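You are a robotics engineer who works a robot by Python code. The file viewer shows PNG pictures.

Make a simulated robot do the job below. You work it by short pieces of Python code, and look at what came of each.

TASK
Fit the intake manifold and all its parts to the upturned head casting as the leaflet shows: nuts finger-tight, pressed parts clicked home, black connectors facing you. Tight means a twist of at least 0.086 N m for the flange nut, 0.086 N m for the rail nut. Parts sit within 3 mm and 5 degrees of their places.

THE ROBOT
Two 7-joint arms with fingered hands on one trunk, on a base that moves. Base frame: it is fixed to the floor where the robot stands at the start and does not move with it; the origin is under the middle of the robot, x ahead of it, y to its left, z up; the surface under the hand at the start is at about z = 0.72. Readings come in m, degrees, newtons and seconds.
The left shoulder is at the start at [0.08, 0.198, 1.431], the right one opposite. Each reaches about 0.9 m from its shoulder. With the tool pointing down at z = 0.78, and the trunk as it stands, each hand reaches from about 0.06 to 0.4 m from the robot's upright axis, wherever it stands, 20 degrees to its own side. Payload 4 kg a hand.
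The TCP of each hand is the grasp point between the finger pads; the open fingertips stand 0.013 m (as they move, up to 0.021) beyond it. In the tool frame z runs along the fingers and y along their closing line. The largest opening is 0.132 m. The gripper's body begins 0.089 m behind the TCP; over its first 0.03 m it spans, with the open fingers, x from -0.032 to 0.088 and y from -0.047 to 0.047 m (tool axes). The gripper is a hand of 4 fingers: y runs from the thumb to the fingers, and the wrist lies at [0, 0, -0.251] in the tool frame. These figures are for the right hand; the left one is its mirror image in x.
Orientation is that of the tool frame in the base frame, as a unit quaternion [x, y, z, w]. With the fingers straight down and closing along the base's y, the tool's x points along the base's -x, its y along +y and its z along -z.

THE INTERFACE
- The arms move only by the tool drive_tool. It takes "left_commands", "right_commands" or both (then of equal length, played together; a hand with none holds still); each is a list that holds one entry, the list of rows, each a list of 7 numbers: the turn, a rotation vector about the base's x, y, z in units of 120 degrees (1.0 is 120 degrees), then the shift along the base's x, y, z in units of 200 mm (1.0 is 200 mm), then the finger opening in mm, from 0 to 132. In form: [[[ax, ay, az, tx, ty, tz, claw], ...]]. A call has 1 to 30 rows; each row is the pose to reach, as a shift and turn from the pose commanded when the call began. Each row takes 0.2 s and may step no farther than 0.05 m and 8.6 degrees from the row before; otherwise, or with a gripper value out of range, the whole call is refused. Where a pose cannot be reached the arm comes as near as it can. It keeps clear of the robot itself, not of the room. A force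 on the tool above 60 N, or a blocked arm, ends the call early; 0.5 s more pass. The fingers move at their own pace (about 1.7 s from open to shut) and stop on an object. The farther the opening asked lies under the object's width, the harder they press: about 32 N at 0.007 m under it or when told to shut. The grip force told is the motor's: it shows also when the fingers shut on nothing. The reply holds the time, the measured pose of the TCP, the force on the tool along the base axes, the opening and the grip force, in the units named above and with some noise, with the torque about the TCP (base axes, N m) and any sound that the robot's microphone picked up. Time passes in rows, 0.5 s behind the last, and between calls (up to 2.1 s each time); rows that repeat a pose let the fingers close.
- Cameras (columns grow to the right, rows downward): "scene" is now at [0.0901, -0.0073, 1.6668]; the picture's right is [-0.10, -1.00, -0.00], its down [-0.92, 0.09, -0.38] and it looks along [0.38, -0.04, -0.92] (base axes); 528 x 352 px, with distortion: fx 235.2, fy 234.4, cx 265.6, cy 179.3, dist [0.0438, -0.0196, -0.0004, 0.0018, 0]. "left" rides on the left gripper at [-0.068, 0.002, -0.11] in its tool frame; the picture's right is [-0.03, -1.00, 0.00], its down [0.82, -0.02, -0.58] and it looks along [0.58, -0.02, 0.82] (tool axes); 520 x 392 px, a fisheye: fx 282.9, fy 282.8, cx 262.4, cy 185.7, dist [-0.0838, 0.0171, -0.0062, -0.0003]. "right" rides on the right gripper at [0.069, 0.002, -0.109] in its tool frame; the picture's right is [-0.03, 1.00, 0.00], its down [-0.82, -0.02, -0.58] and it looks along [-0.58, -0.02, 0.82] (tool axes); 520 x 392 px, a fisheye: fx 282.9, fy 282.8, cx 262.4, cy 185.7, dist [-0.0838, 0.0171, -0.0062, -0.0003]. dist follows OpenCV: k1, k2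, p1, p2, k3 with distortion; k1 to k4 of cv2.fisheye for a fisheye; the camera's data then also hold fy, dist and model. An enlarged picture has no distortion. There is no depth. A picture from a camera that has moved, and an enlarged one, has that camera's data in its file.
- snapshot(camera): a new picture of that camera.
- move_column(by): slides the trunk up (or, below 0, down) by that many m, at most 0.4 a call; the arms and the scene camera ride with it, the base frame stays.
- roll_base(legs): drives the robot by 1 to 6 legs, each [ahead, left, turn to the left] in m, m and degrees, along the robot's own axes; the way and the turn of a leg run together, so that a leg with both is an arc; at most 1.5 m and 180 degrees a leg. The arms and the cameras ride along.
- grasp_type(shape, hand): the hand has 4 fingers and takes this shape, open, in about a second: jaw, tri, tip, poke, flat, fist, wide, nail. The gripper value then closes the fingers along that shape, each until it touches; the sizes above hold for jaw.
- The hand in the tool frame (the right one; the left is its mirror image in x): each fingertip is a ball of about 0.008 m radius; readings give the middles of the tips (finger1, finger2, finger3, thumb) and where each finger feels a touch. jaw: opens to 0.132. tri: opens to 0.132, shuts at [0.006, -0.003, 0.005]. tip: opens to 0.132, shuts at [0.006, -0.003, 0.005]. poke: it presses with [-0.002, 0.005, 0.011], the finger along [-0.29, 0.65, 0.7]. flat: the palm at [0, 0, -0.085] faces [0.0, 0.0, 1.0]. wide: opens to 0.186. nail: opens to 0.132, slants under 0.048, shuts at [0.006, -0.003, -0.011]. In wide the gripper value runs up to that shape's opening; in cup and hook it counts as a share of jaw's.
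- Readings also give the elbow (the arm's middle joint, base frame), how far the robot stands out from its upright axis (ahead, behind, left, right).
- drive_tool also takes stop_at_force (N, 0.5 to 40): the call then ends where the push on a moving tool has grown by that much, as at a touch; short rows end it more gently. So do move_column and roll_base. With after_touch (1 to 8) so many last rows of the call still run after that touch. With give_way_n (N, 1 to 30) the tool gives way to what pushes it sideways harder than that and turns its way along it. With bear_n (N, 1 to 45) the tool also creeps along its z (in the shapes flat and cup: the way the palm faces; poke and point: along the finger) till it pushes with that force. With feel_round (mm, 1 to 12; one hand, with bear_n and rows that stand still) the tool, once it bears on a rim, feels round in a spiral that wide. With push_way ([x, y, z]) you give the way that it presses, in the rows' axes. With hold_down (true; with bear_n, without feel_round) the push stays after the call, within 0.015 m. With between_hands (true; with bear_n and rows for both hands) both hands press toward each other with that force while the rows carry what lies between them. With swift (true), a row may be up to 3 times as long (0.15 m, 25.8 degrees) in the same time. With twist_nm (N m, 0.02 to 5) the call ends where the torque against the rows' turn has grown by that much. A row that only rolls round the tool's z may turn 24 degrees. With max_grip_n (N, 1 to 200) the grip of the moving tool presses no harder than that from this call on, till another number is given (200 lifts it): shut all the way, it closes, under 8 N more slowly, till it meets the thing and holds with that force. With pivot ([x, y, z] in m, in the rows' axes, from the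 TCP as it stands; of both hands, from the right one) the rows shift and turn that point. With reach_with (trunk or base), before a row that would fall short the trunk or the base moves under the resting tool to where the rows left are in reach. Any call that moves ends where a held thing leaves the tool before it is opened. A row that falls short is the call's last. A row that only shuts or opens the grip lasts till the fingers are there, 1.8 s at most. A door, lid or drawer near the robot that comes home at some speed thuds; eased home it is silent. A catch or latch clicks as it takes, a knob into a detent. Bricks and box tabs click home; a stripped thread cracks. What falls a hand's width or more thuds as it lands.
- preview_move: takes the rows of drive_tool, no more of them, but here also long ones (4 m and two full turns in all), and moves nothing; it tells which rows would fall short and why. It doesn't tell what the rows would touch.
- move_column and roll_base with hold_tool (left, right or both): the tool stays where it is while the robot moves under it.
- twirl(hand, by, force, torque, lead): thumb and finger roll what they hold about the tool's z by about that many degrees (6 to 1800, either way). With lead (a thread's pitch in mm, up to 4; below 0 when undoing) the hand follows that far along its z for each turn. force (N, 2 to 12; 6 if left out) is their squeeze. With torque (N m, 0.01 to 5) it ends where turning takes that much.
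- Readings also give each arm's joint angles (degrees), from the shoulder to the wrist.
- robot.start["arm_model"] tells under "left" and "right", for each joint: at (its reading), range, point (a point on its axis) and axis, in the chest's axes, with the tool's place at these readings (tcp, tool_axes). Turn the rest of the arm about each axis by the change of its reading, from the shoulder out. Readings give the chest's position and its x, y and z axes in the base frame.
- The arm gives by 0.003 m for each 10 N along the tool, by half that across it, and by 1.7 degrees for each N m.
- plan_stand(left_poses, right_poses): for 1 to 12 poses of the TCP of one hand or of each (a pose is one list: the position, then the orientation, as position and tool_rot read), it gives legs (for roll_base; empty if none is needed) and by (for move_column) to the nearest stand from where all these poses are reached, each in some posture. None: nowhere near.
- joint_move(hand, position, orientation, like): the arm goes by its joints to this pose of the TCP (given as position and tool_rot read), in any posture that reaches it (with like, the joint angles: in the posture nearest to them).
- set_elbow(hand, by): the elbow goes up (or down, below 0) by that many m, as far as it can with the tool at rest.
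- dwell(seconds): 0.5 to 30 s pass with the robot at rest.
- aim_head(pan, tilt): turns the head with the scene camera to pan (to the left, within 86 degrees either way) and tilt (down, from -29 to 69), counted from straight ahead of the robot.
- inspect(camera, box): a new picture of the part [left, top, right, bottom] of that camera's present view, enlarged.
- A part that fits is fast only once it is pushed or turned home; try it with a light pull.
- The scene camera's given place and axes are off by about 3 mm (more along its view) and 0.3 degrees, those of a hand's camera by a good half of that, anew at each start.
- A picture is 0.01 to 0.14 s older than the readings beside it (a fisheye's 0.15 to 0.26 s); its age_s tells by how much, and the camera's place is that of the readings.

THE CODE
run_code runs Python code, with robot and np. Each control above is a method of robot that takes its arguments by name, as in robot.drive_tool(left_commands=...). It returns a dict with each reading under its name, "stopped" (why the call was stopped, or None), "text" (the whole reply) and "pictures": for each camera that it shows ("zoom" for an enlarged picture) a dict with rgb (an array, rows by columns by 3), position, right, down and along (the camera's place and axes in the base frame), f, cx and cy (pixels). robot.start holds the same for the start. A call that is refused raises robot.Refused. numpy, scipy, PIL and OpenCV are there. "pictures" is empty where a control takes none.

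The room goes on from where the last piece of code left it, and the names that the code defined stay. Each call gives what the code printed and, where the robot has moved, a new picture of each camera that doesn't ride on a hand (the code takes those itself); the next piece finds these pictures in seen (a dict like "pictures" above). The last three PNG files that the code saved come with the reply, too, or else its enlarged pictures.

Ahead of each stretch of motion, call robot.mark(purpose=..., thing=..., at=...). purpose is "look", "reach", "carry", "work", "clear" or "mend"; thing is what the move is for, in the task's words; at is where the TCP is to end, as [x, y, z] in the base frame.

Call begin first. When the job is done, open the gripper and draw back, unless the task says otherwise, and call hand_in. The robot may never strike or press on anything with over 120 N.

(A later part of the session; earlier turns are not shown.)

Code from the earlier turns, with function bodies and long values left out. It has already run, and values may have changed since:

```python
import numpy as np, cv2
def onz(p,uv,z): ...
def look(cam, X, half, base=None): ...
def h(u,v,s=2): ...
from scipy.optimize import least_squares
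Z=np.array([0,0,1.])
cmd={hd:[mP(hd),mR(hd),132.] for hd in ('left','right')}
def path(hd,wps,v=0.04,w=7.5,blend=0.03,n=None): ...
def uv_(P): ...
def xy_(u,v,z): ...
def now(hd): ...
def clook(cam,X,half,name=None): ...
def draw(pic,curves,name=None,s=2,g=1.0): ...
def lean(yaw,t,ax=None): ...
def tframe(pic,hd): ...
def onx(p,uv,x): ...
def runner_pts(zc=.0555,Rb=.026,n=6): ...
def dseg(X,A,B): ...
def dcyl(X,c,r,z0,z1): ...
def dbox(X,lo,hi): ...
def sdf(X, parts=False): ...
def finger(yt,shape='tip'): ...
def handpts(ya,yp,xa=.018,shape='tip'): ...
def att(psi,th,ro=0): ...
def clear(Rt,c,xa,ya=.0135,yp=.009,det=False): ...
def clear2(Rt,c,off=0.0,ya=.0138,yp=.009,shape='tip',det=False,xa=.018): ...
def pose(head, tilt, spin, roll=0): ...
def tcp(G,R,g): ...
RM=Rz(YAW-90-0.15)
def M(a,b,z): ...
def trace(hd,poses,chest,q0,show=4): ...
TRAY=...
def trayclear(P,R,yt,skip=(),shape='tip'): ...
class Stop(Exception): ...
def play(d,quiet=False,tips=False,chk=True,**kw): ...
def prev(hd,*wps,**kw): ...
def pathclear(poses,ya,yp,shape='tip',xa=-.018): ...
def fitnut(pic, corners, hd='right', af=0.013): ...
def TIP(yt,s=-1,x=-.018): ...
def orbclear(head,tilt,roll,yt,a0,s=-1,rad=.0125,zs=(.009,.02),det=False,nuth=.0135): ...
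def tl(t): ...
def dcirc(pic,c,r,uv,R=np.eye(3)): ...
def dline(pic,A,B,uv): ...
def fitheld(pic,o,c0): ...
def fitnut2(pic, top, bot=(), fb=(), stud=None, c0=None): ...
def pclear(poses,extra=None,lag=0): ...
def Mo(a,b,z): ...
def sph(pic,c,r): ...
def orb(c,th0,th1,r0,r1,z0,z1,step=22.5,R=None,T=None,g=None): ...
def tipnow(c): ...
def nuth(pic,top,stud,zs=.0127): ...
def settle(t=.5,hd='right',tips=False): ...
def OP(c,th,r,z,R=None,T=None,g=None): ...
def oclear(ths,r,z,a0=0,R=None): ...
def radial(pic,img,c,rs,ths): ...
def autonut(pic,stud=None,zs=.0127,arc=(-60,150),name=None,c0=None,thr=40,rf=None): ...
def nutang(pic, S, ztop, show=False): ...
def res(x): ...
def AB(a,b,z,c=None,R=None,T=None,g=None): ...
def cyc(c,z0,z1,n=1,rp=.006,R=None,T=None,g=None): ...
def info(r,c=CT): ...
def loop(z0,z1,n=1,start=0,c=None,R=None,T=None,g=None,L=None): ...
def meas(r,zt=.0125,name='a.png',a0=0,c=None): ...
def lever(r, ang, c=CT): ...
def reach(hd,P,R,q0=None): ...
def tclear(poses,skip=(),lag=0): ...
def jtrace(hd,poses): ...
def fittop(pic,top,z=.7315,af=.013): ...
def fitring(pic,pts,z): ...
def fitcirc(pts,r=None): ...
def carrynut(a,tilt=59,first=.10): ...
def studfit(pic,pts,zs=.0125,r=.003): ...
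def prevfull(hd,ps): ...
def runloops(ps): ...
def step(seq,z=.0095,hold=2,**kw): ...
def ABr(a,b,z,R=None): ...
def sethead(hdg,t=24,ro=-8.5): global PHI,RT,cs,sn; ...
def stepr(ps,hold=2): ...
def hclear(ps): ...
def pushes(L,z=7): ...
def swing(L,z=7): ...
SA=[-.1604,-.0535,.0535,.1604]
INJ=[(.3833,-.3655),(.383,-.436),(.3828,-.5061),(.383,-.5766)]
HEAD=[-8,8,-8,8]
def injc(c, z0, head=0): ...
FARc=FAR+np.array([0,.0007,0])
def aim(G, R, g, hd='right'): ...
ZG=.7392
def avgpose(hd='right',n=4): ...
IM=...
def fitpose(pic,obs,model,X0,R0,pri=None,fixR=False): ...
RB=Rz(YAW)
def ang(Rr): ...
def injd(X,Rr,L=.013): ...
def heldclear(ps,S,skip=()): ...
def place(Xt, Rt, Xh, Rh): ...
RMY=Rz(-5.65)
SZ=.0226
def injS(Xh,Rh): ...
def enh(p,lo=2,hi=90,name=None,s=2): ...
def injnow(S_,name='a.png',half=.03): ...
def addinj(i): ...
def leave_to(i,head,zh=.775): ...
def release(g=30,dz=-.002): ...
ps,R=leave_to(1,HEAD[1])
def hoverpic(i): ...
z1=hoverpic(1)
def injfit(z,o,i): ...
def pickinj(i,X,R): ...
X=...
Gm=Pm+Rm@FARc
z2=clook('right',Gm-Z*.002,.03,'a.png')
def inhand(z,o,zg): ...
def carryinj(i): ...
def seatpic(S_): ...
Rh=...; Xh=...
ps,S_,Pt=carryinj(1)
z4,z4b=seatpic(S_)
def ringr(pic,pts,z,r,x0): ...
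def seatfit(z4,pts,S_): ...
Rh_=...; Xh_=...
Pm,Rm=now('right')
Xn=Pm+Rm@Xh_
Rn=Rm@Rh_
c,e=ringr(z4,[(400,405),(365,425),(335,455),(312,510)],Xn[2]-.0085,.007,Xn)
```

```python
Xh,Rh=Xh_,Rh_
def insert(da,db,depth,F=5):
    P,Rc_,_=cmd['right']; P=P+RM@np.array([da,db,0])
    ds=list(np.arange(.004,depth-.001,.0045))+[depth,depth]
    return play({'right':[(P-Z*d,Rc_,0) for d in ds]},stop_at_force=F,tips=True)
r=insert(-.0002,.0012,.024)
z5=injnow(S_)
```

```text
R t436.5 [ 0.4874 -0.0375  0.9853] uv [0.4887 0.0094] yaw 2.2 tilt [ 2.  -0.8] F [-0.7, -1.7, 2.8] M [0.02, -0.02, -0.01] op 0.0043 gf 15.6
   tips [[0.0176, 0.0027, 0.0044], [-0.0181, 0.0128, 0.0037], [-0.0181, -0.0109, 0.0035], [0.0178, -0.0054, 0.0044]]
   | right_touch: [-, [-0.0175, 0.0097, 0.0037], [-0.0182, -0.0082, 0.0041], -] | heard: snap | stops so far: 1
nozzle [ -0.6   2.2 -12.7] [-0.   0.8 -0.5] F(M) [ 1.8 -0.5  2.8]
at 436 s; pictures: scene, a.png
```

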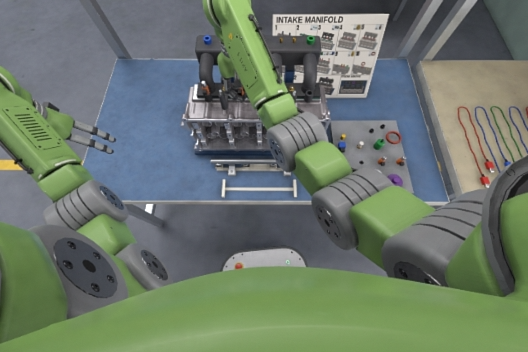

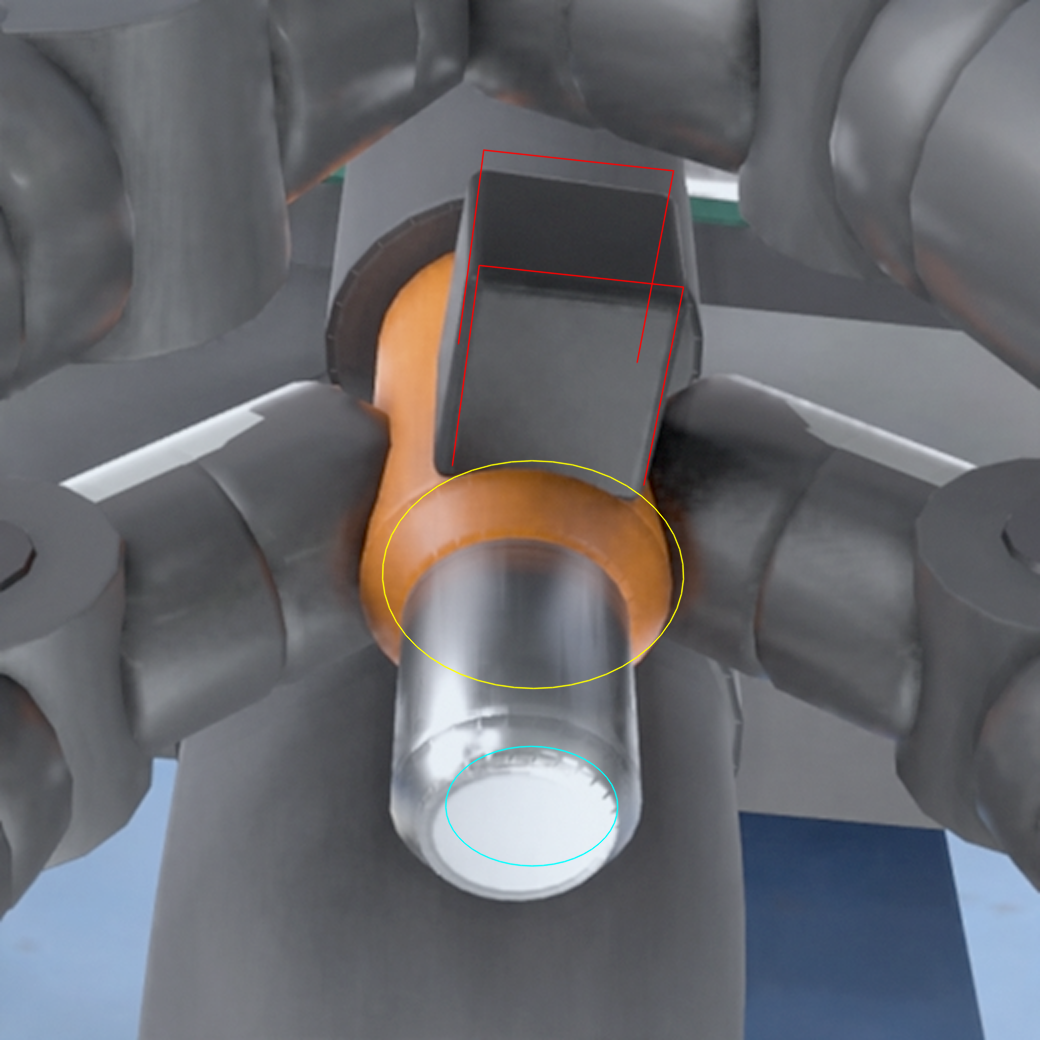

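```python
X3,R3_,e=fitpose(z5,{'top':(515,828),'tl':(470,284),'tr':(688,308),'bl':(476,174),'jl':(440,468),'jr':(640,496)},IM,S_-Z*.002,RB,pri=lambda X,Rr:[(X[2]-S_[2]+.002)/.002]); print((X3-S_)@RM*1e3,ang(R3_),e.ravel())
def pull(d=.005,thing=''):
    P,Rc_,g=cmd['right']; robot.mark(purpose='work',thing=thing,at=P.tolist())
    r=play({'right':[(P+Z*x,Rc_,g) for x in (d*.6,d,d,d)]}); return r['right_mean force'][2]
F=pull(.005,'second injector')
if F<-1.8:
    addinj(1); [TRAY.pop(k,None) for k in ('inj2','con2')]
    robot.mark(purpose='clear',thing='second injector',at=(cmd['right'][0]+Z*.05).tolist())
    r=play({'right':release()})
    ps,R=leave_to(2,HEAD[2])
    robot.mark(purpose='reach',thing='third injector',at=tcp(xy_(*INJ[2],ZG),R,FARc).tolist())
    r=play({'right':ps+[ps[-1]]*2},tips=True)
    z1=hoverpic(2); print(cmd['right'][0]-now('right')[0])
    zs1=clook('scene',Mo(-.1,-.036,.04),.09,'b.png')
```

```text
[-0.2381  2.0743 -2.239 ] [ 0.2  2.5 -1.4] [  3.  -3.   4.  -0. -10.   0.   4. -13.   4.  11.  -5.   5.]
R t437.3 [ 0.4866 -0.0366  0.9854] uv [0.4879 0.0102] yaw 2.3 tilt [ 1.6 -0.8] F [1.9, -0.9, -5.2] M [-0.05, 0.1, -0.03] op 0.0042 gf 15.8
   | right_mean force: [2.28, -1.44, -5.01] | right_touch: [-, [-0.0184, 0.0099, 0.0045], [-0.0186, -0.0076, 0.0038], -] | stops so far: 1
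R t438.5 [ 0.4865 -0.0364  0.9871] uv [0.4877 0.0104] yaw 2.4 tilt [ 1.8 -0.7] F [0.2, 0.5, -0.5] M [-0.02, 0.02, 0.01] op 0.0306 gf 0.1
   | stops so far: 1
18 [7.1, 17.6, 42.2, 54.5, 32.0, 30.1, 37.0, 65.5] (10.0, 17, 'inj3')
R t443.6 [ 0.3158 -0.5341  0.7798] uv [ 0.3656 -0.5014] yaw -13.4 tilt [ 3.2 -0.6] F [0.2, 0.1, -0.9] M [0.0, -0.01, -0.02] op 0.0323 gf 0.1
   tips [[0.0176, 0.024, 0.0056], [-0.0184, 0.0239, 0.0052], [-0.0183, -0.0237, 0.0052], [0.0181, -0.0242, 0.0047]]
   | right_mean force: [0.02, -0.03, 0.01] | stops so far: 1
[-0.0012 -0.0027 -0.0008]
at 444 s; pictures: scene, a.png, b.png
```

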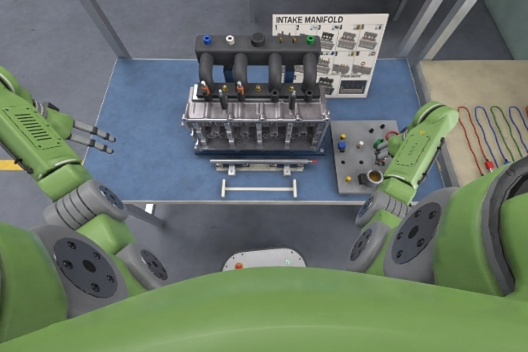

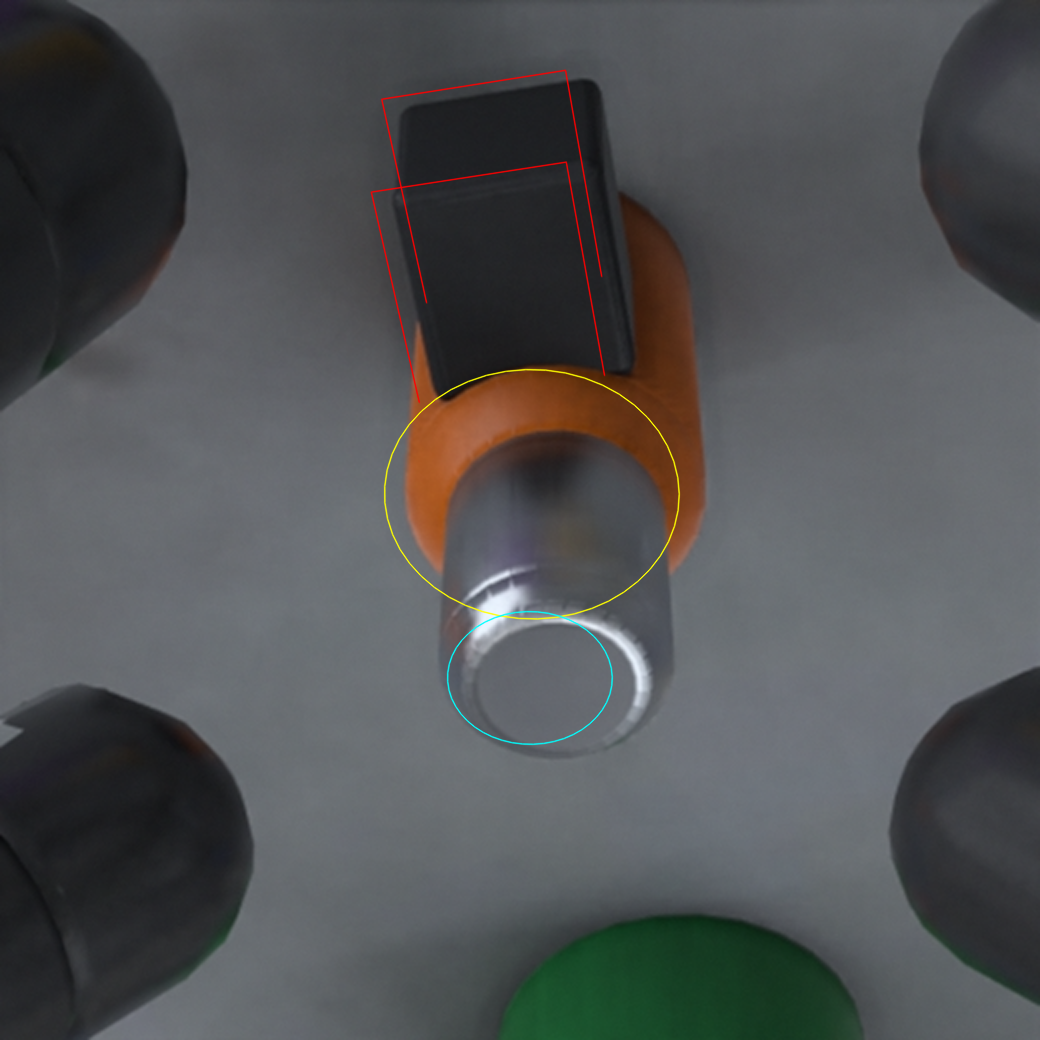

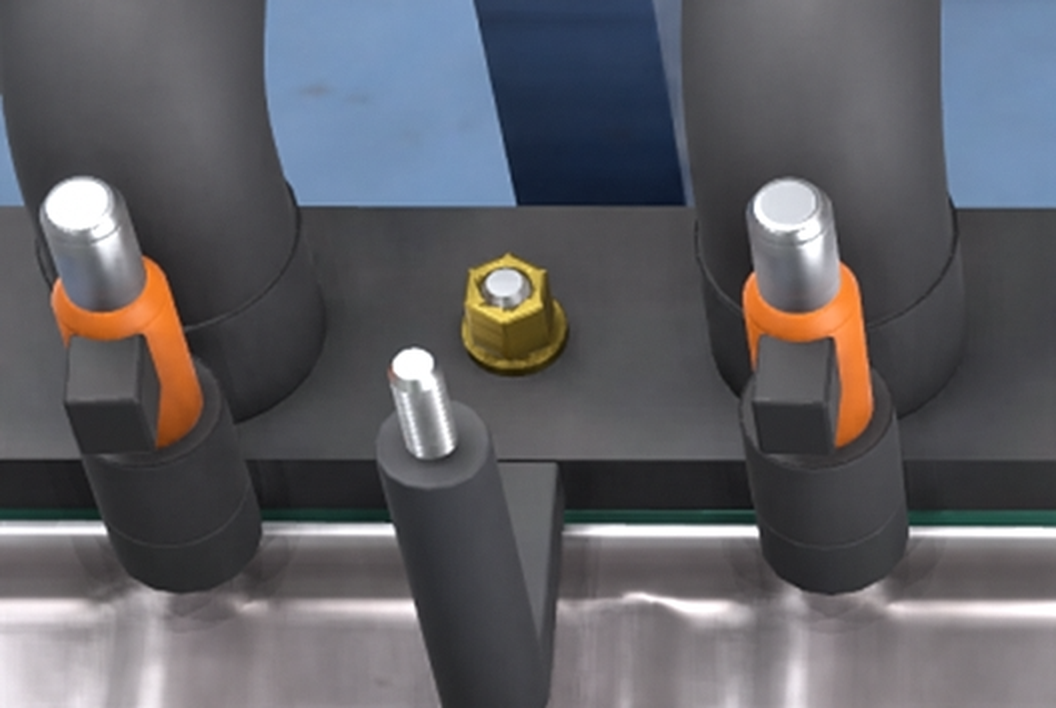

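```python
def aim(G,R,g,hd='right',k=.45):
    Pm,Rm=now(hd); dR=cmd[hd][1]@Rm.T
    return np.asarray(G)-R@g+k*(cmd[hd][0]-Pm),dR@R
X,Rr=injfit(z1,{'top':(557,686),'tl':(396,198),'tr':(598,167),'br':(594,80),'bl':(403,108),'jl':(440,398),'jr':(630,372)},2)
r=pickinj(2,X,R)
Pm,Rm=now('right'); Gm=Pm+Rm@FARc
z2=clook('right',Gm-Z*.002,.03,'a.png')
```

```text
[ 0.3831 -0.5048  0.7205] [-0.1  0.1 -0.3] [-1. -5.  2. -2. -4.  0. -3. -5.  4. -5.  4.  9. -1.  8.]
(8.4, 3, 'thr')
R t446.9 [ 0.3142 -0.5344  0.7438] uv [ 0.364  -0.5019] yaw -13.3 tilt [ 2.7 -0.5] F [-0.4, 0.3, 0.8] M [-0.02, -0.01, -0.04] op 0.005 gf 16.1
   tips [[0.0183, 0.0036, 0.0043], [-0.0178, 0.0132, 0.0039], [-0.0183, -0.0143, 0.0049], [0.0177, -0.006, 0.0046]]
   | right_mean force: [-0.28, 0.12, -0.61] | right_touch: [-, [-0.0175, 0.0086, 0.0045], [-0.0188, -0.0082, 0.0036], -] | stops so far: 1
grip point [ 0.3821 -0.5036  0.7397] wanted [ 0.3831 -0.5051  0.7395]
at 447 s; pictures: scene, a.png
```

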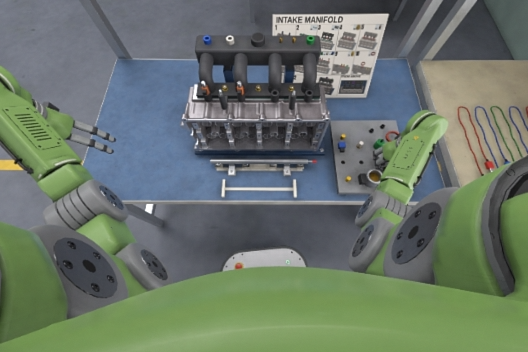

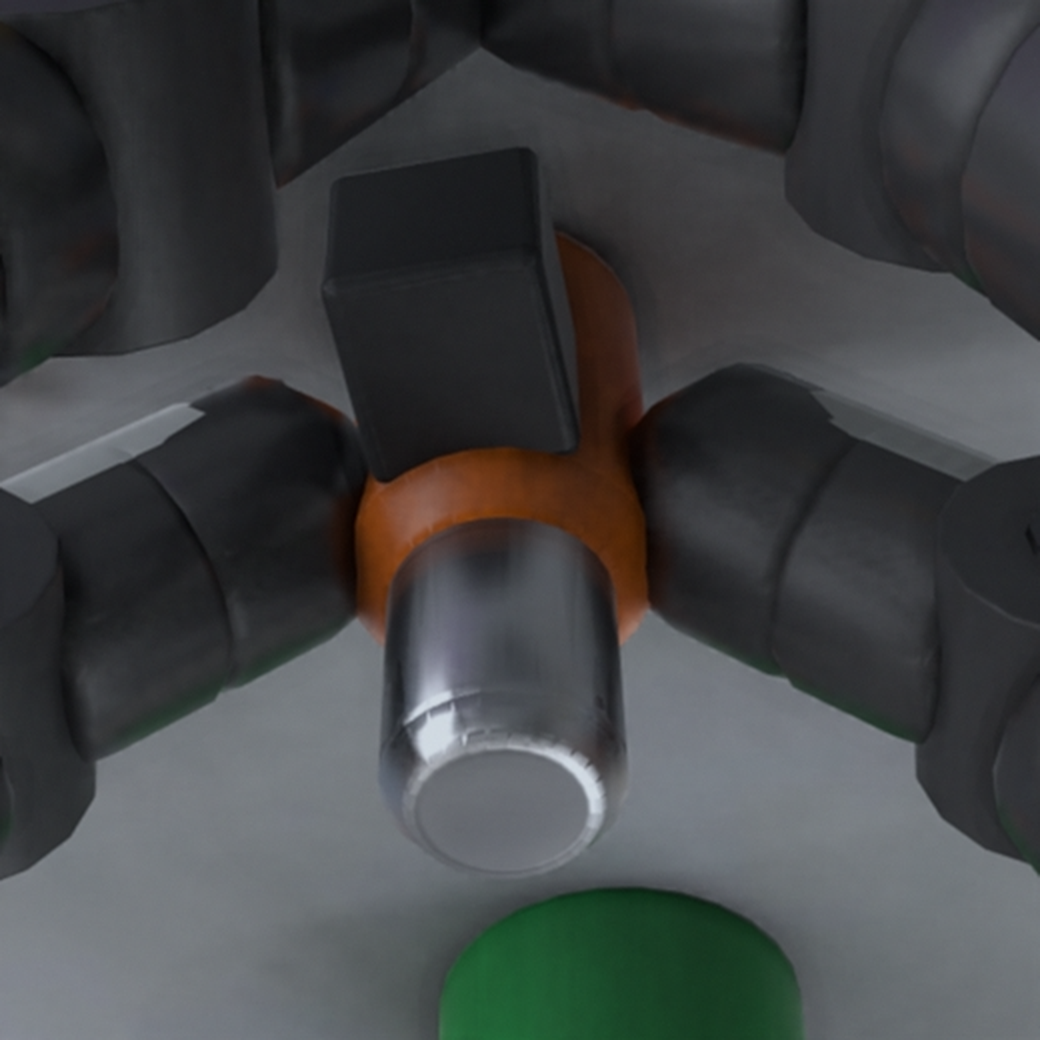

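```python
Xh,Rh=inhand(z2,{'top':(503,810),'tl':(326,290),'tr':(538,256),'bl':(335,183),'br':(532,149),'jl':(378,481),'jr':(576,450)},.019)
ps,S_,Pt=carryinj(2)
assert pclear(ps)[0]>5
robot.mark(purpose='carry',thing='third injector',at=(Pt-Z*.021).tolist())
r=play({'right':ps+[ps[-1]]*2},tips=True)
z4,z4b=seatpic(S_)
```

```text
[ 0.3835 -0.5057  0.7206] [-1.  -0.7  0.6] [ 1. -6.  4. -0. -4.  2.  3. -9. -4. -5.  3.  8. -2. 11.] in tool [-0.0194 -0.0009  0.0052]
19 (16.0, (18, 'runner', 0)) (13.1, 17, 'runner') (10.2, 0, 'thr')
R t452.1 [ 0.4736 -0.135   1.0122] uv [ 0.4843 -0.089 ] yaw -13.7 tilt [2.5 0.4] F [0.5, -0.3, -0.3] M [-0.01, -0.04, -0.01] op 0.005 gf 15.6
   tips [[0.0183, 0.0036, 0.0043], [-0.0178, 0.0132, 0.0039], [-0.0172, -0.0142, 0.0036], [0.0177, -0.006, 0.0046]]
   | right_mean force: [-0.02, 0.13, -0.28] | right_touch: [-, [-0.018, 0.0085, 0.004], [-0.0186, -0.0086, 0.0039], -] | stops so far: 1
nozzle [-1.3  0.6 11.9] [-0.  -0.3  0.2]
at 452 s; pictures: scene, a.png, b.png
```

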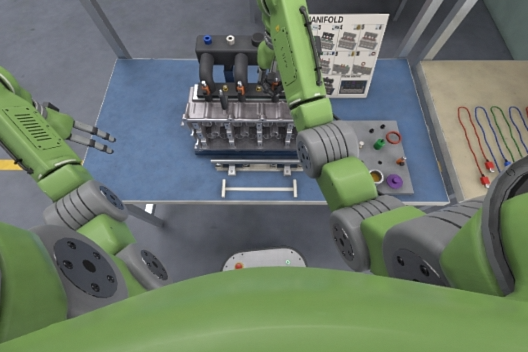

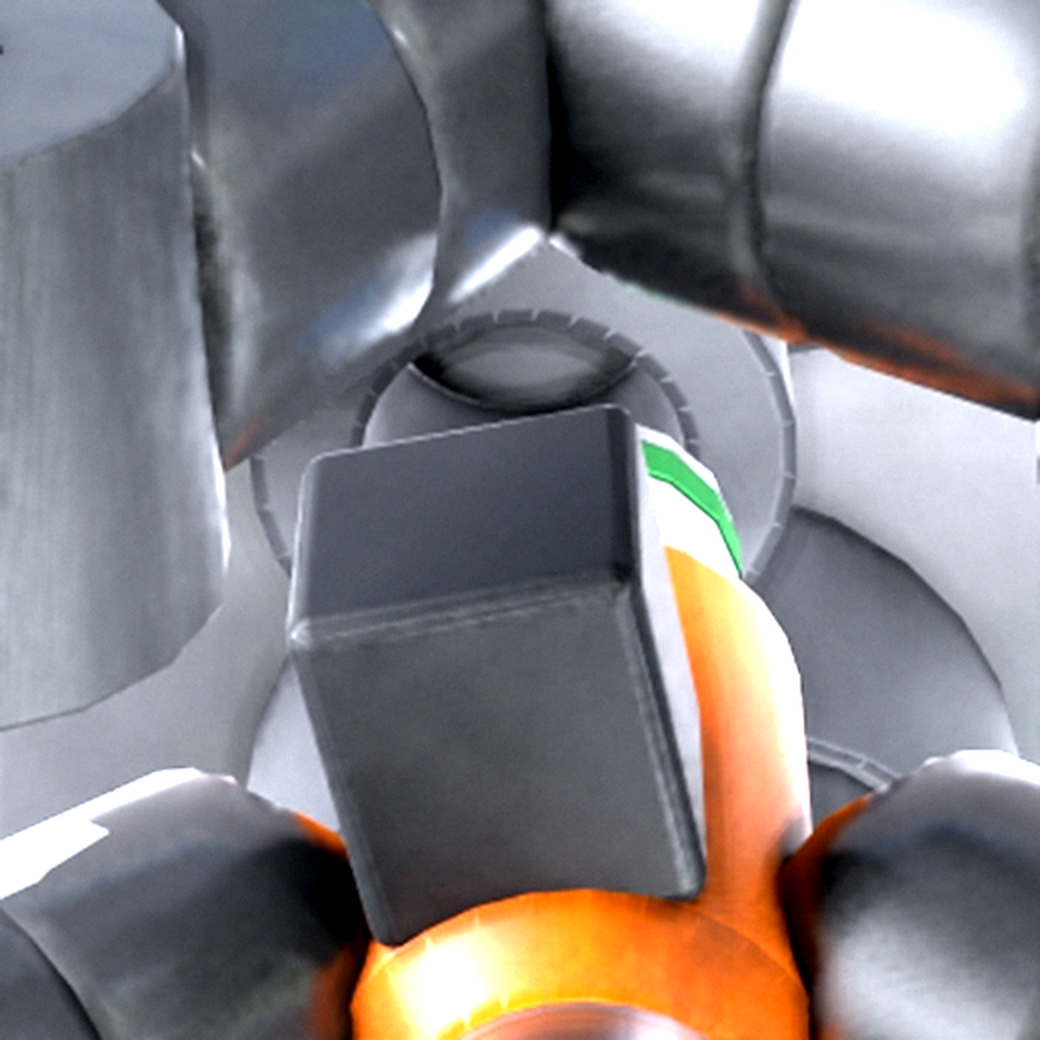

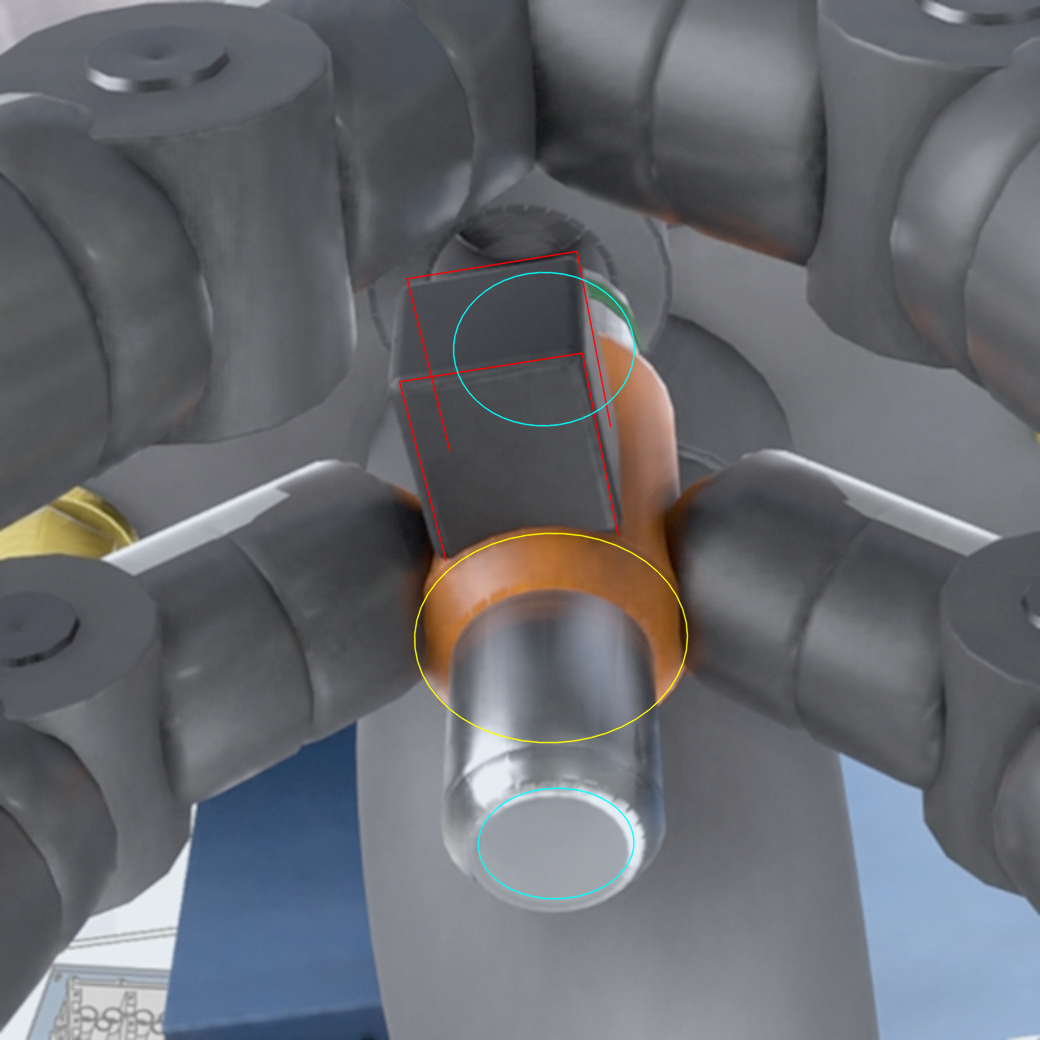

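```python
Sf=seatfit(z4,[(364,440),(378,398),(410,364),(460,332),(525,321),(585,332),(635,362),(668,395),(685,440)],S_)
Pm,Rm=now('right'); Xn=Pm+Rm@Xh; Rn=Rm@Rh; N=Xn-Rn[:,2]*.01
d=(Sf-N)@RM; print(d*1e3,(cmd['right'][0]-Pm)@RM*1e3)
r=insert(d[0],d[1]-.0006,-d[2]+.0135)
z5=injnow(S_)
```

```text
seat [0.7 2.1 0. ] 0.00744 [0.7 1.8 0. ]
[  1.9585   1.2569 -11.9021] [ 1.1983 -0.3571 -2.7878]
R t454.1 [ 0.4742 -0.1373  0.9881] uv [ 0.4852 -0.0912] yaw -13.8 tilt [2.8 0.3] F [1.0, -1.7, 0.3] M [-0.04, 0.03, 0.01] op 0.0049 gf 15.6
   tips [[0.0179, 0.0024, 0.0041], [-0.0181, 0.0119, 0.004], [-0.0186, -0.0123, 0.0045], [0.0188, -0.0049, 0.0046]]
   | right_touch: [-, [-0.0178, 0.0077, 0.0036], [-0.0178, -0.0087, 0.0032], -] | heard: snap | stops so far: 1 | stopped in row 7 (right hand): the force on the tool changed by as much as was asked; the commanded pose now lies on the row's line, as far along as the tool got
nozzle [  1.    1.6 -12.1] [-0.1 -0.6  0. ] F(M) [1.6 1.2 0.3]
at 454 s; pictures: scene, a.png
```

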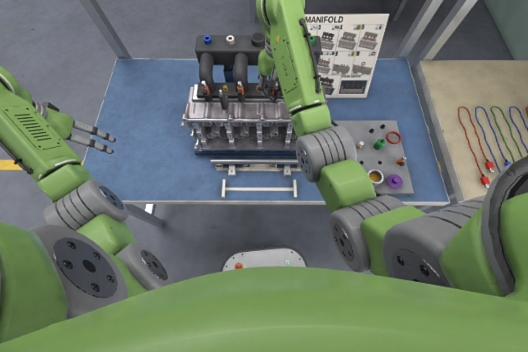

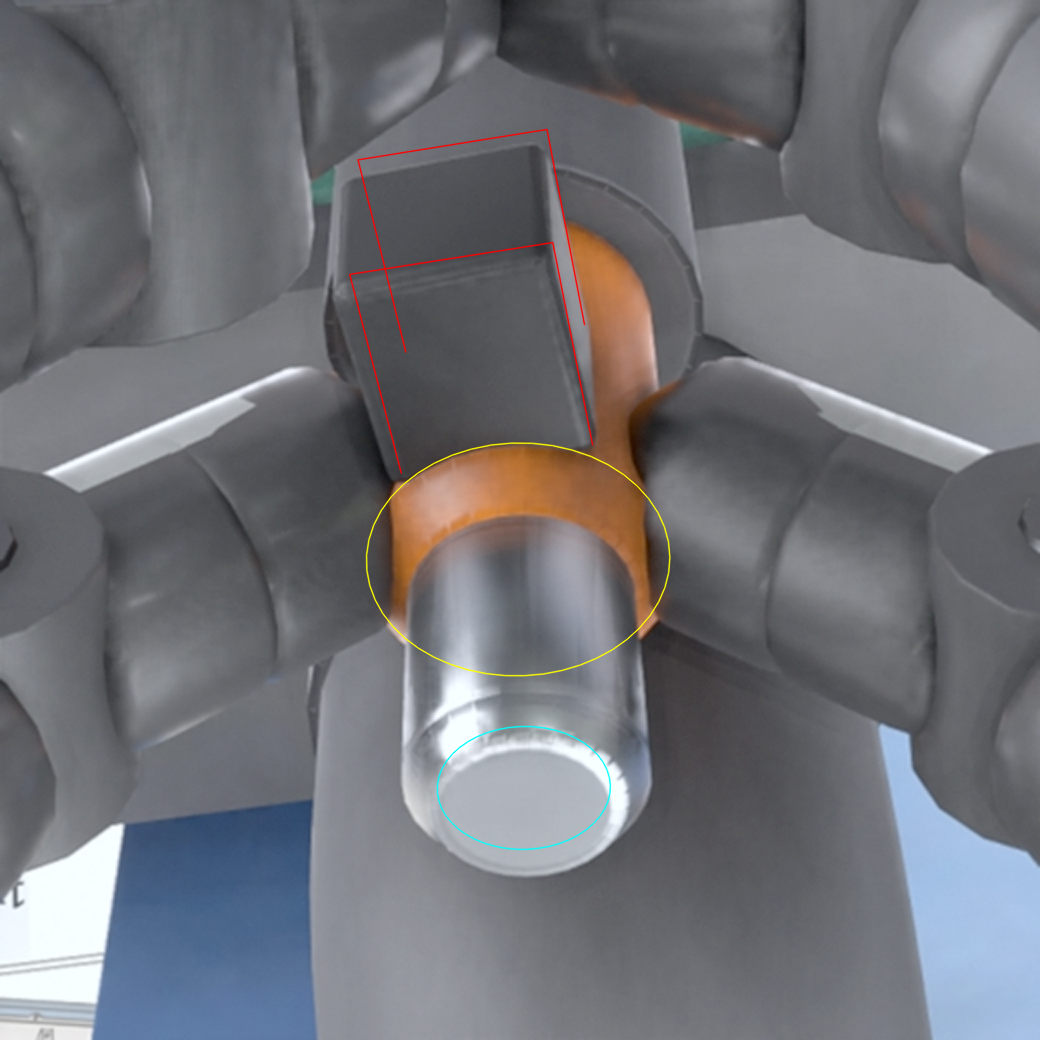

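```python
X3,R3_,e=fitpose(z5,{'top':(526,808),'tl':(338,293),'tr':(548,255),'bl':(347,180),'br':(541,146),'jl':(393,480),'jr':(592,445)},IM,S_-Z*.002,RB,pri=lambda X,Rr:[(X[2]-S_[2]+.002)/.002]); print((X3-S_)@RM*1e3,ang(R3_),e.ravel())
F=pull(.003,'third injector')
if F<-1.8:
    addinj(2); [TRAY.pop(k,None) for k in ('inj3','con3')]
    robot.mark(purpose='clear',thing='third injector',at=(cmd['right'][0]+Z*.05).tolist())
    r=play({'right':release()})
    ps,R=leave_to(3,HEAD[3]); assert pclear(ps)[0]>4
    robot.mark(purpose='reach',thing='fourth injector',at=tcp(xy_(*INJ[3],ZG),R,FARc).tolist())
    r=play({'right':ps+[ps[-1]]*2},tips=True)
    z1=hoverpic(3); print(cmd['right'][0]-now('right')[0])
    zs1=clook('scene',Mo(-.05,-.036,.04),.14,'b.png')
```

```text
[ 1.2973  1.2712 -1.6676] [-0.6  0.4  1. ] [-0. -5.  4. -1. -3.  2.  1. -7. -4. -7.  5.  7. -3. 11.]
R t455.0 [ 0.475  -0.1367  0.9882] uv [ 0.4859 -0.0905] yaw -13.8 tilt [2.4 0.4] F [3.5, -0.6, -4.2] M [0.05, 0.11, 0.04] op 0.0047 gf 16.1
   | right_mean force: [3.27, -0.71, -3.43] | right_touch: [-, [-0.0185, 0.0079, 0.0035], [-0.0175, -0.0095, 0.0042], -] | stops so far: 1
R t456.3 [ 0.4745 -0.1353  0.9902] uv [ 0.4853 -0.0892] yaw -13.8 tilt [2.7 0.3] F [0.0, -0.4, 0.5] M [0.02, -0.02, 0.0] op 0.0296 gf 0.0
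   | stops so far: 1
18 [8.9, 20.9, 31.1, 32.0, 40.9, 67.5, 77.4, 70.6] (10.0, 17, 'inj4')
R t461.0 [ 0.3075 -0.6112  0.7771] uv [ 0.3646 -0.5789] yaw 2.8 tilt [2.7 0.3] F [0.4, 0.5, -0.6] M [0.0, 0.0, 0.01] op 0.0312 gf 0.1
   tips [[0.0181, 0.0238, 0.0053], [-0.0178, 0.0243, 0.0059], [-0.0182, -0.0241, 0.0044], [0.0181, -0.0241, 0.0046]]
   | right_mean force: [-0.05, 0.05, -0.18] | stops so far: 1
[ 0.0003 -0.0009  0.002 ]
at 461 s; pictures: scene, a.png, b.png
```

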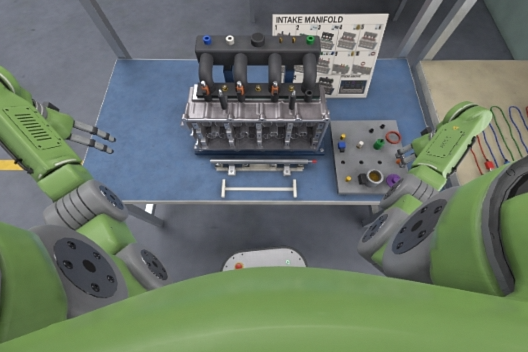

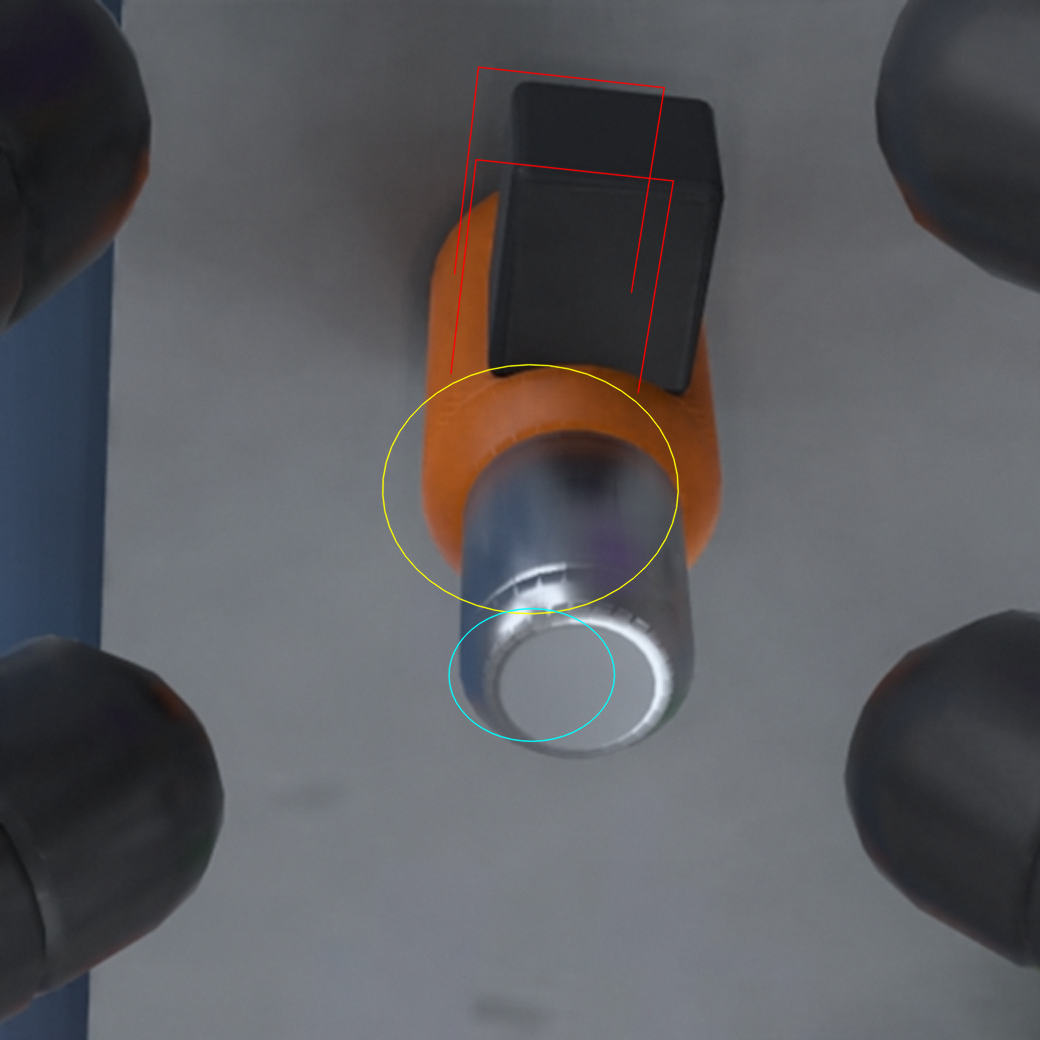

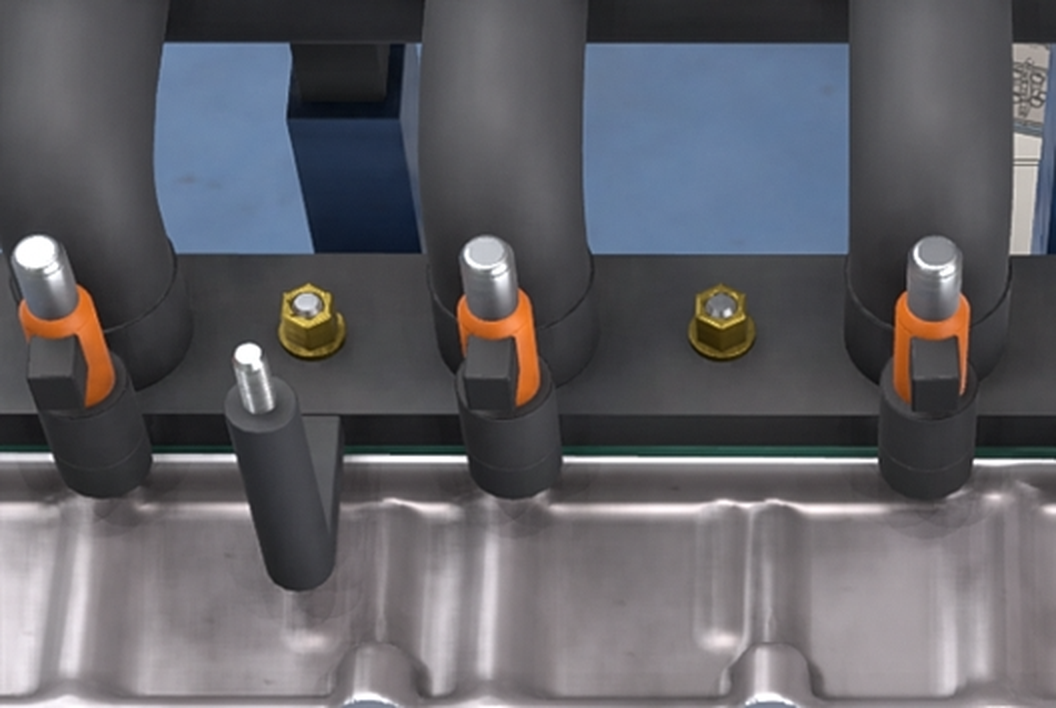

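```python
zRa=clook('scene',xy_(.37,-.04,.735),.22,'b.png')
zRl=clook('scene',xy_(.37,.075,.735),.085); zRr=clook('scene',xy_(.37,-.15,.735),.085,'c.png')
zRh=look('right',xy_(.37,-.15,.735),.12) if False else None
X,Rr=injfit(z1,{'top':(577,687),'tl':(512,170),'tr':(719,191),'br':(710,102),'bl':(517,84),'jl':(492,375),'jr':(684,392)},3)
r=pickinj(3,X,R)
Pm,Rm=now('right'); Gm=Pm+Rm@FARc
z2=clook('right',Gm-Z*.002,.03,'a.png')
```

```text
[ 0.3831 -0.5739  0.7205] [0.2 0.  0.6] [ 1. -5.  7.  0. -3. -1. -5. -6.  2. -7.  2.  9. -3.  9.]
(10.3, 3, 'tray')
R t464.1 [ 0.3081 -0.6082  0.7443] uv [ 0.3649 -0.5758] yaw 2.2 tilt [3.1 0.3] F [0.3, 0.4, -0.9] M [0.0, 0.02, -0.01] op 0.004 gf 16.0
   tips [[0.0179, 0.0071, 0.004], [-0.0179, 0.0126, 0.0056], [-0.0177, -0.0141, 0.0038], [0.0181, -0.004, 0.0038]]
   | right_mean force: [0.07, 0.1, -0.07] | right_touch: [-, [-0.0188, 0.0066, 0.0052], [-0.0179, -0.0099, 0.0041], -] | stops so far: 1
grip point [ 0.3829 -0.5727  0.7403] wanted [ 0.3832 -0.5742  0.7395]
at 464 s; pictures: scene, b.png, c.png, a.png
```

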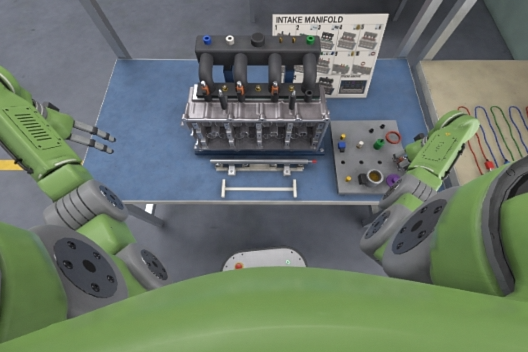

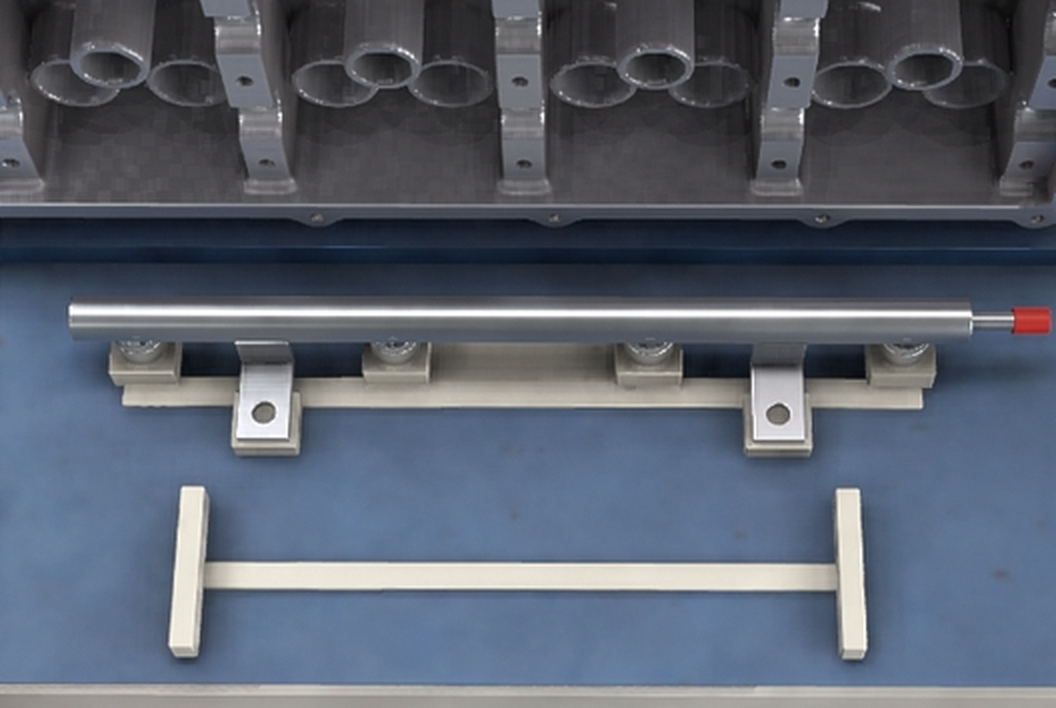

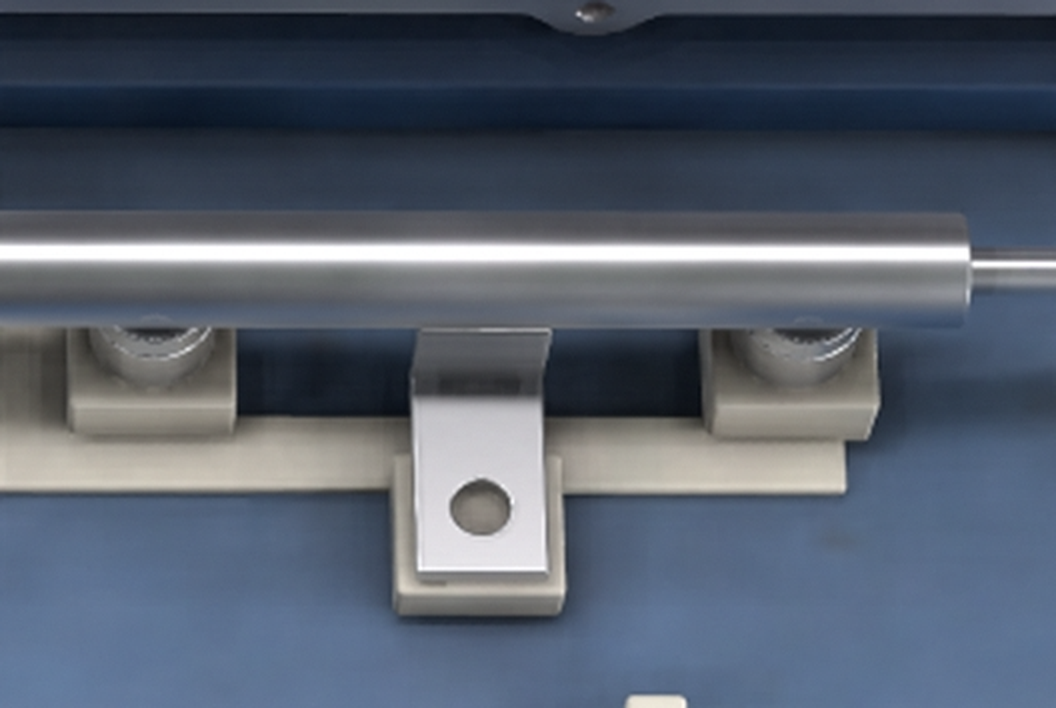

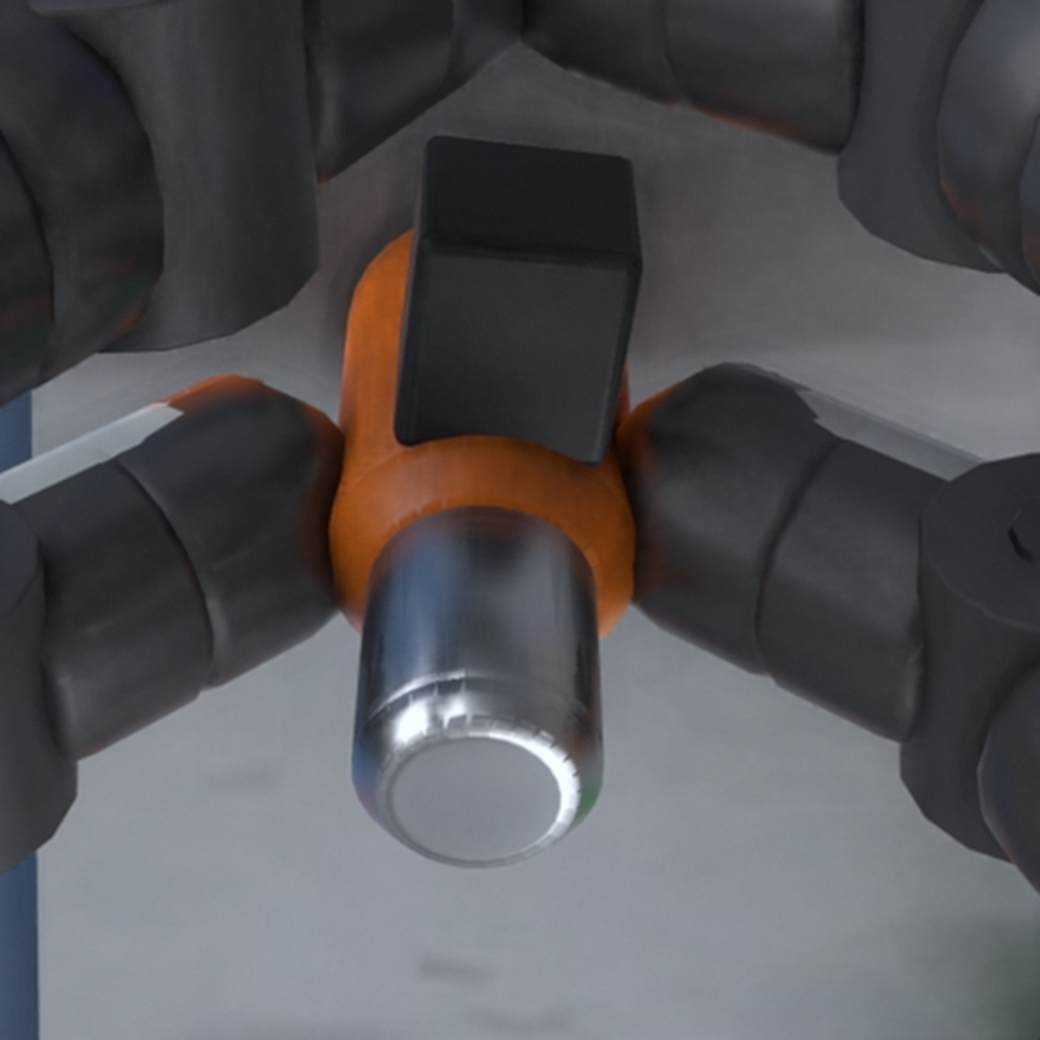

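```python
Xh,Rh=inhand(z2,{'top':(476,799),'tl':(420,243),'tr':(640,266),'bl':(430,137),'br':(629,158),'jl':(400,443),'jr':(603,462)},.0195)
ps,S_,Pt=carryinj(3)
assert pclear(ps)[0]>5
robot.mark(purpose='carry',thing='fourth injector',at=(Pt-Z*.021).tolist())
r=play({'right':ps+[ps[-1]]*2},tips=True)
z4,z4b=seatpic(S_)
```

```text
[ 0.3836 -0.5742  0.7215] [ 1.5 -0.9 -0.1] [ 2. -6.  5.  2. -7.  0.  4. -7. -1. -7.  2.  8. -5.  9.] in tool [-0.0182 -0.0014  0.0043]
18 (14.7, (17, 'runner', 12)) (13.1, 16, 'runner') (19.4, 0, 'tray')
R t468.8 [ 0.4629 -0.2475  1.0089] uv [ 0.4845 -0.202 ] yaw 2.3 tilt [ 2.1 -0.8] F [0.7, -0.4, -0.4] M [0.03, -0.02, -0.03] op 0.0037 gf 15.9
   tips [[0.0179, 0.0071, 0.004], [-0.0179, 0.0126, 0.0056], [-0.0177, -0.0141, 0.0038], [0.0181, -0.004, 0.0038]]
   | right_mean force: [0.05, 0.05, -0.03] | right_touch: [-, [-0.0194, 0.0064, 0.0049], [-0.0178, -0.0095, 0.0033], -] | stops so far: 1
nozzle [ 0.  -0.1  8.8] [ 0.3  0.1 -0. ]
at 469 s; pictures: scene, a.png, b.png
```

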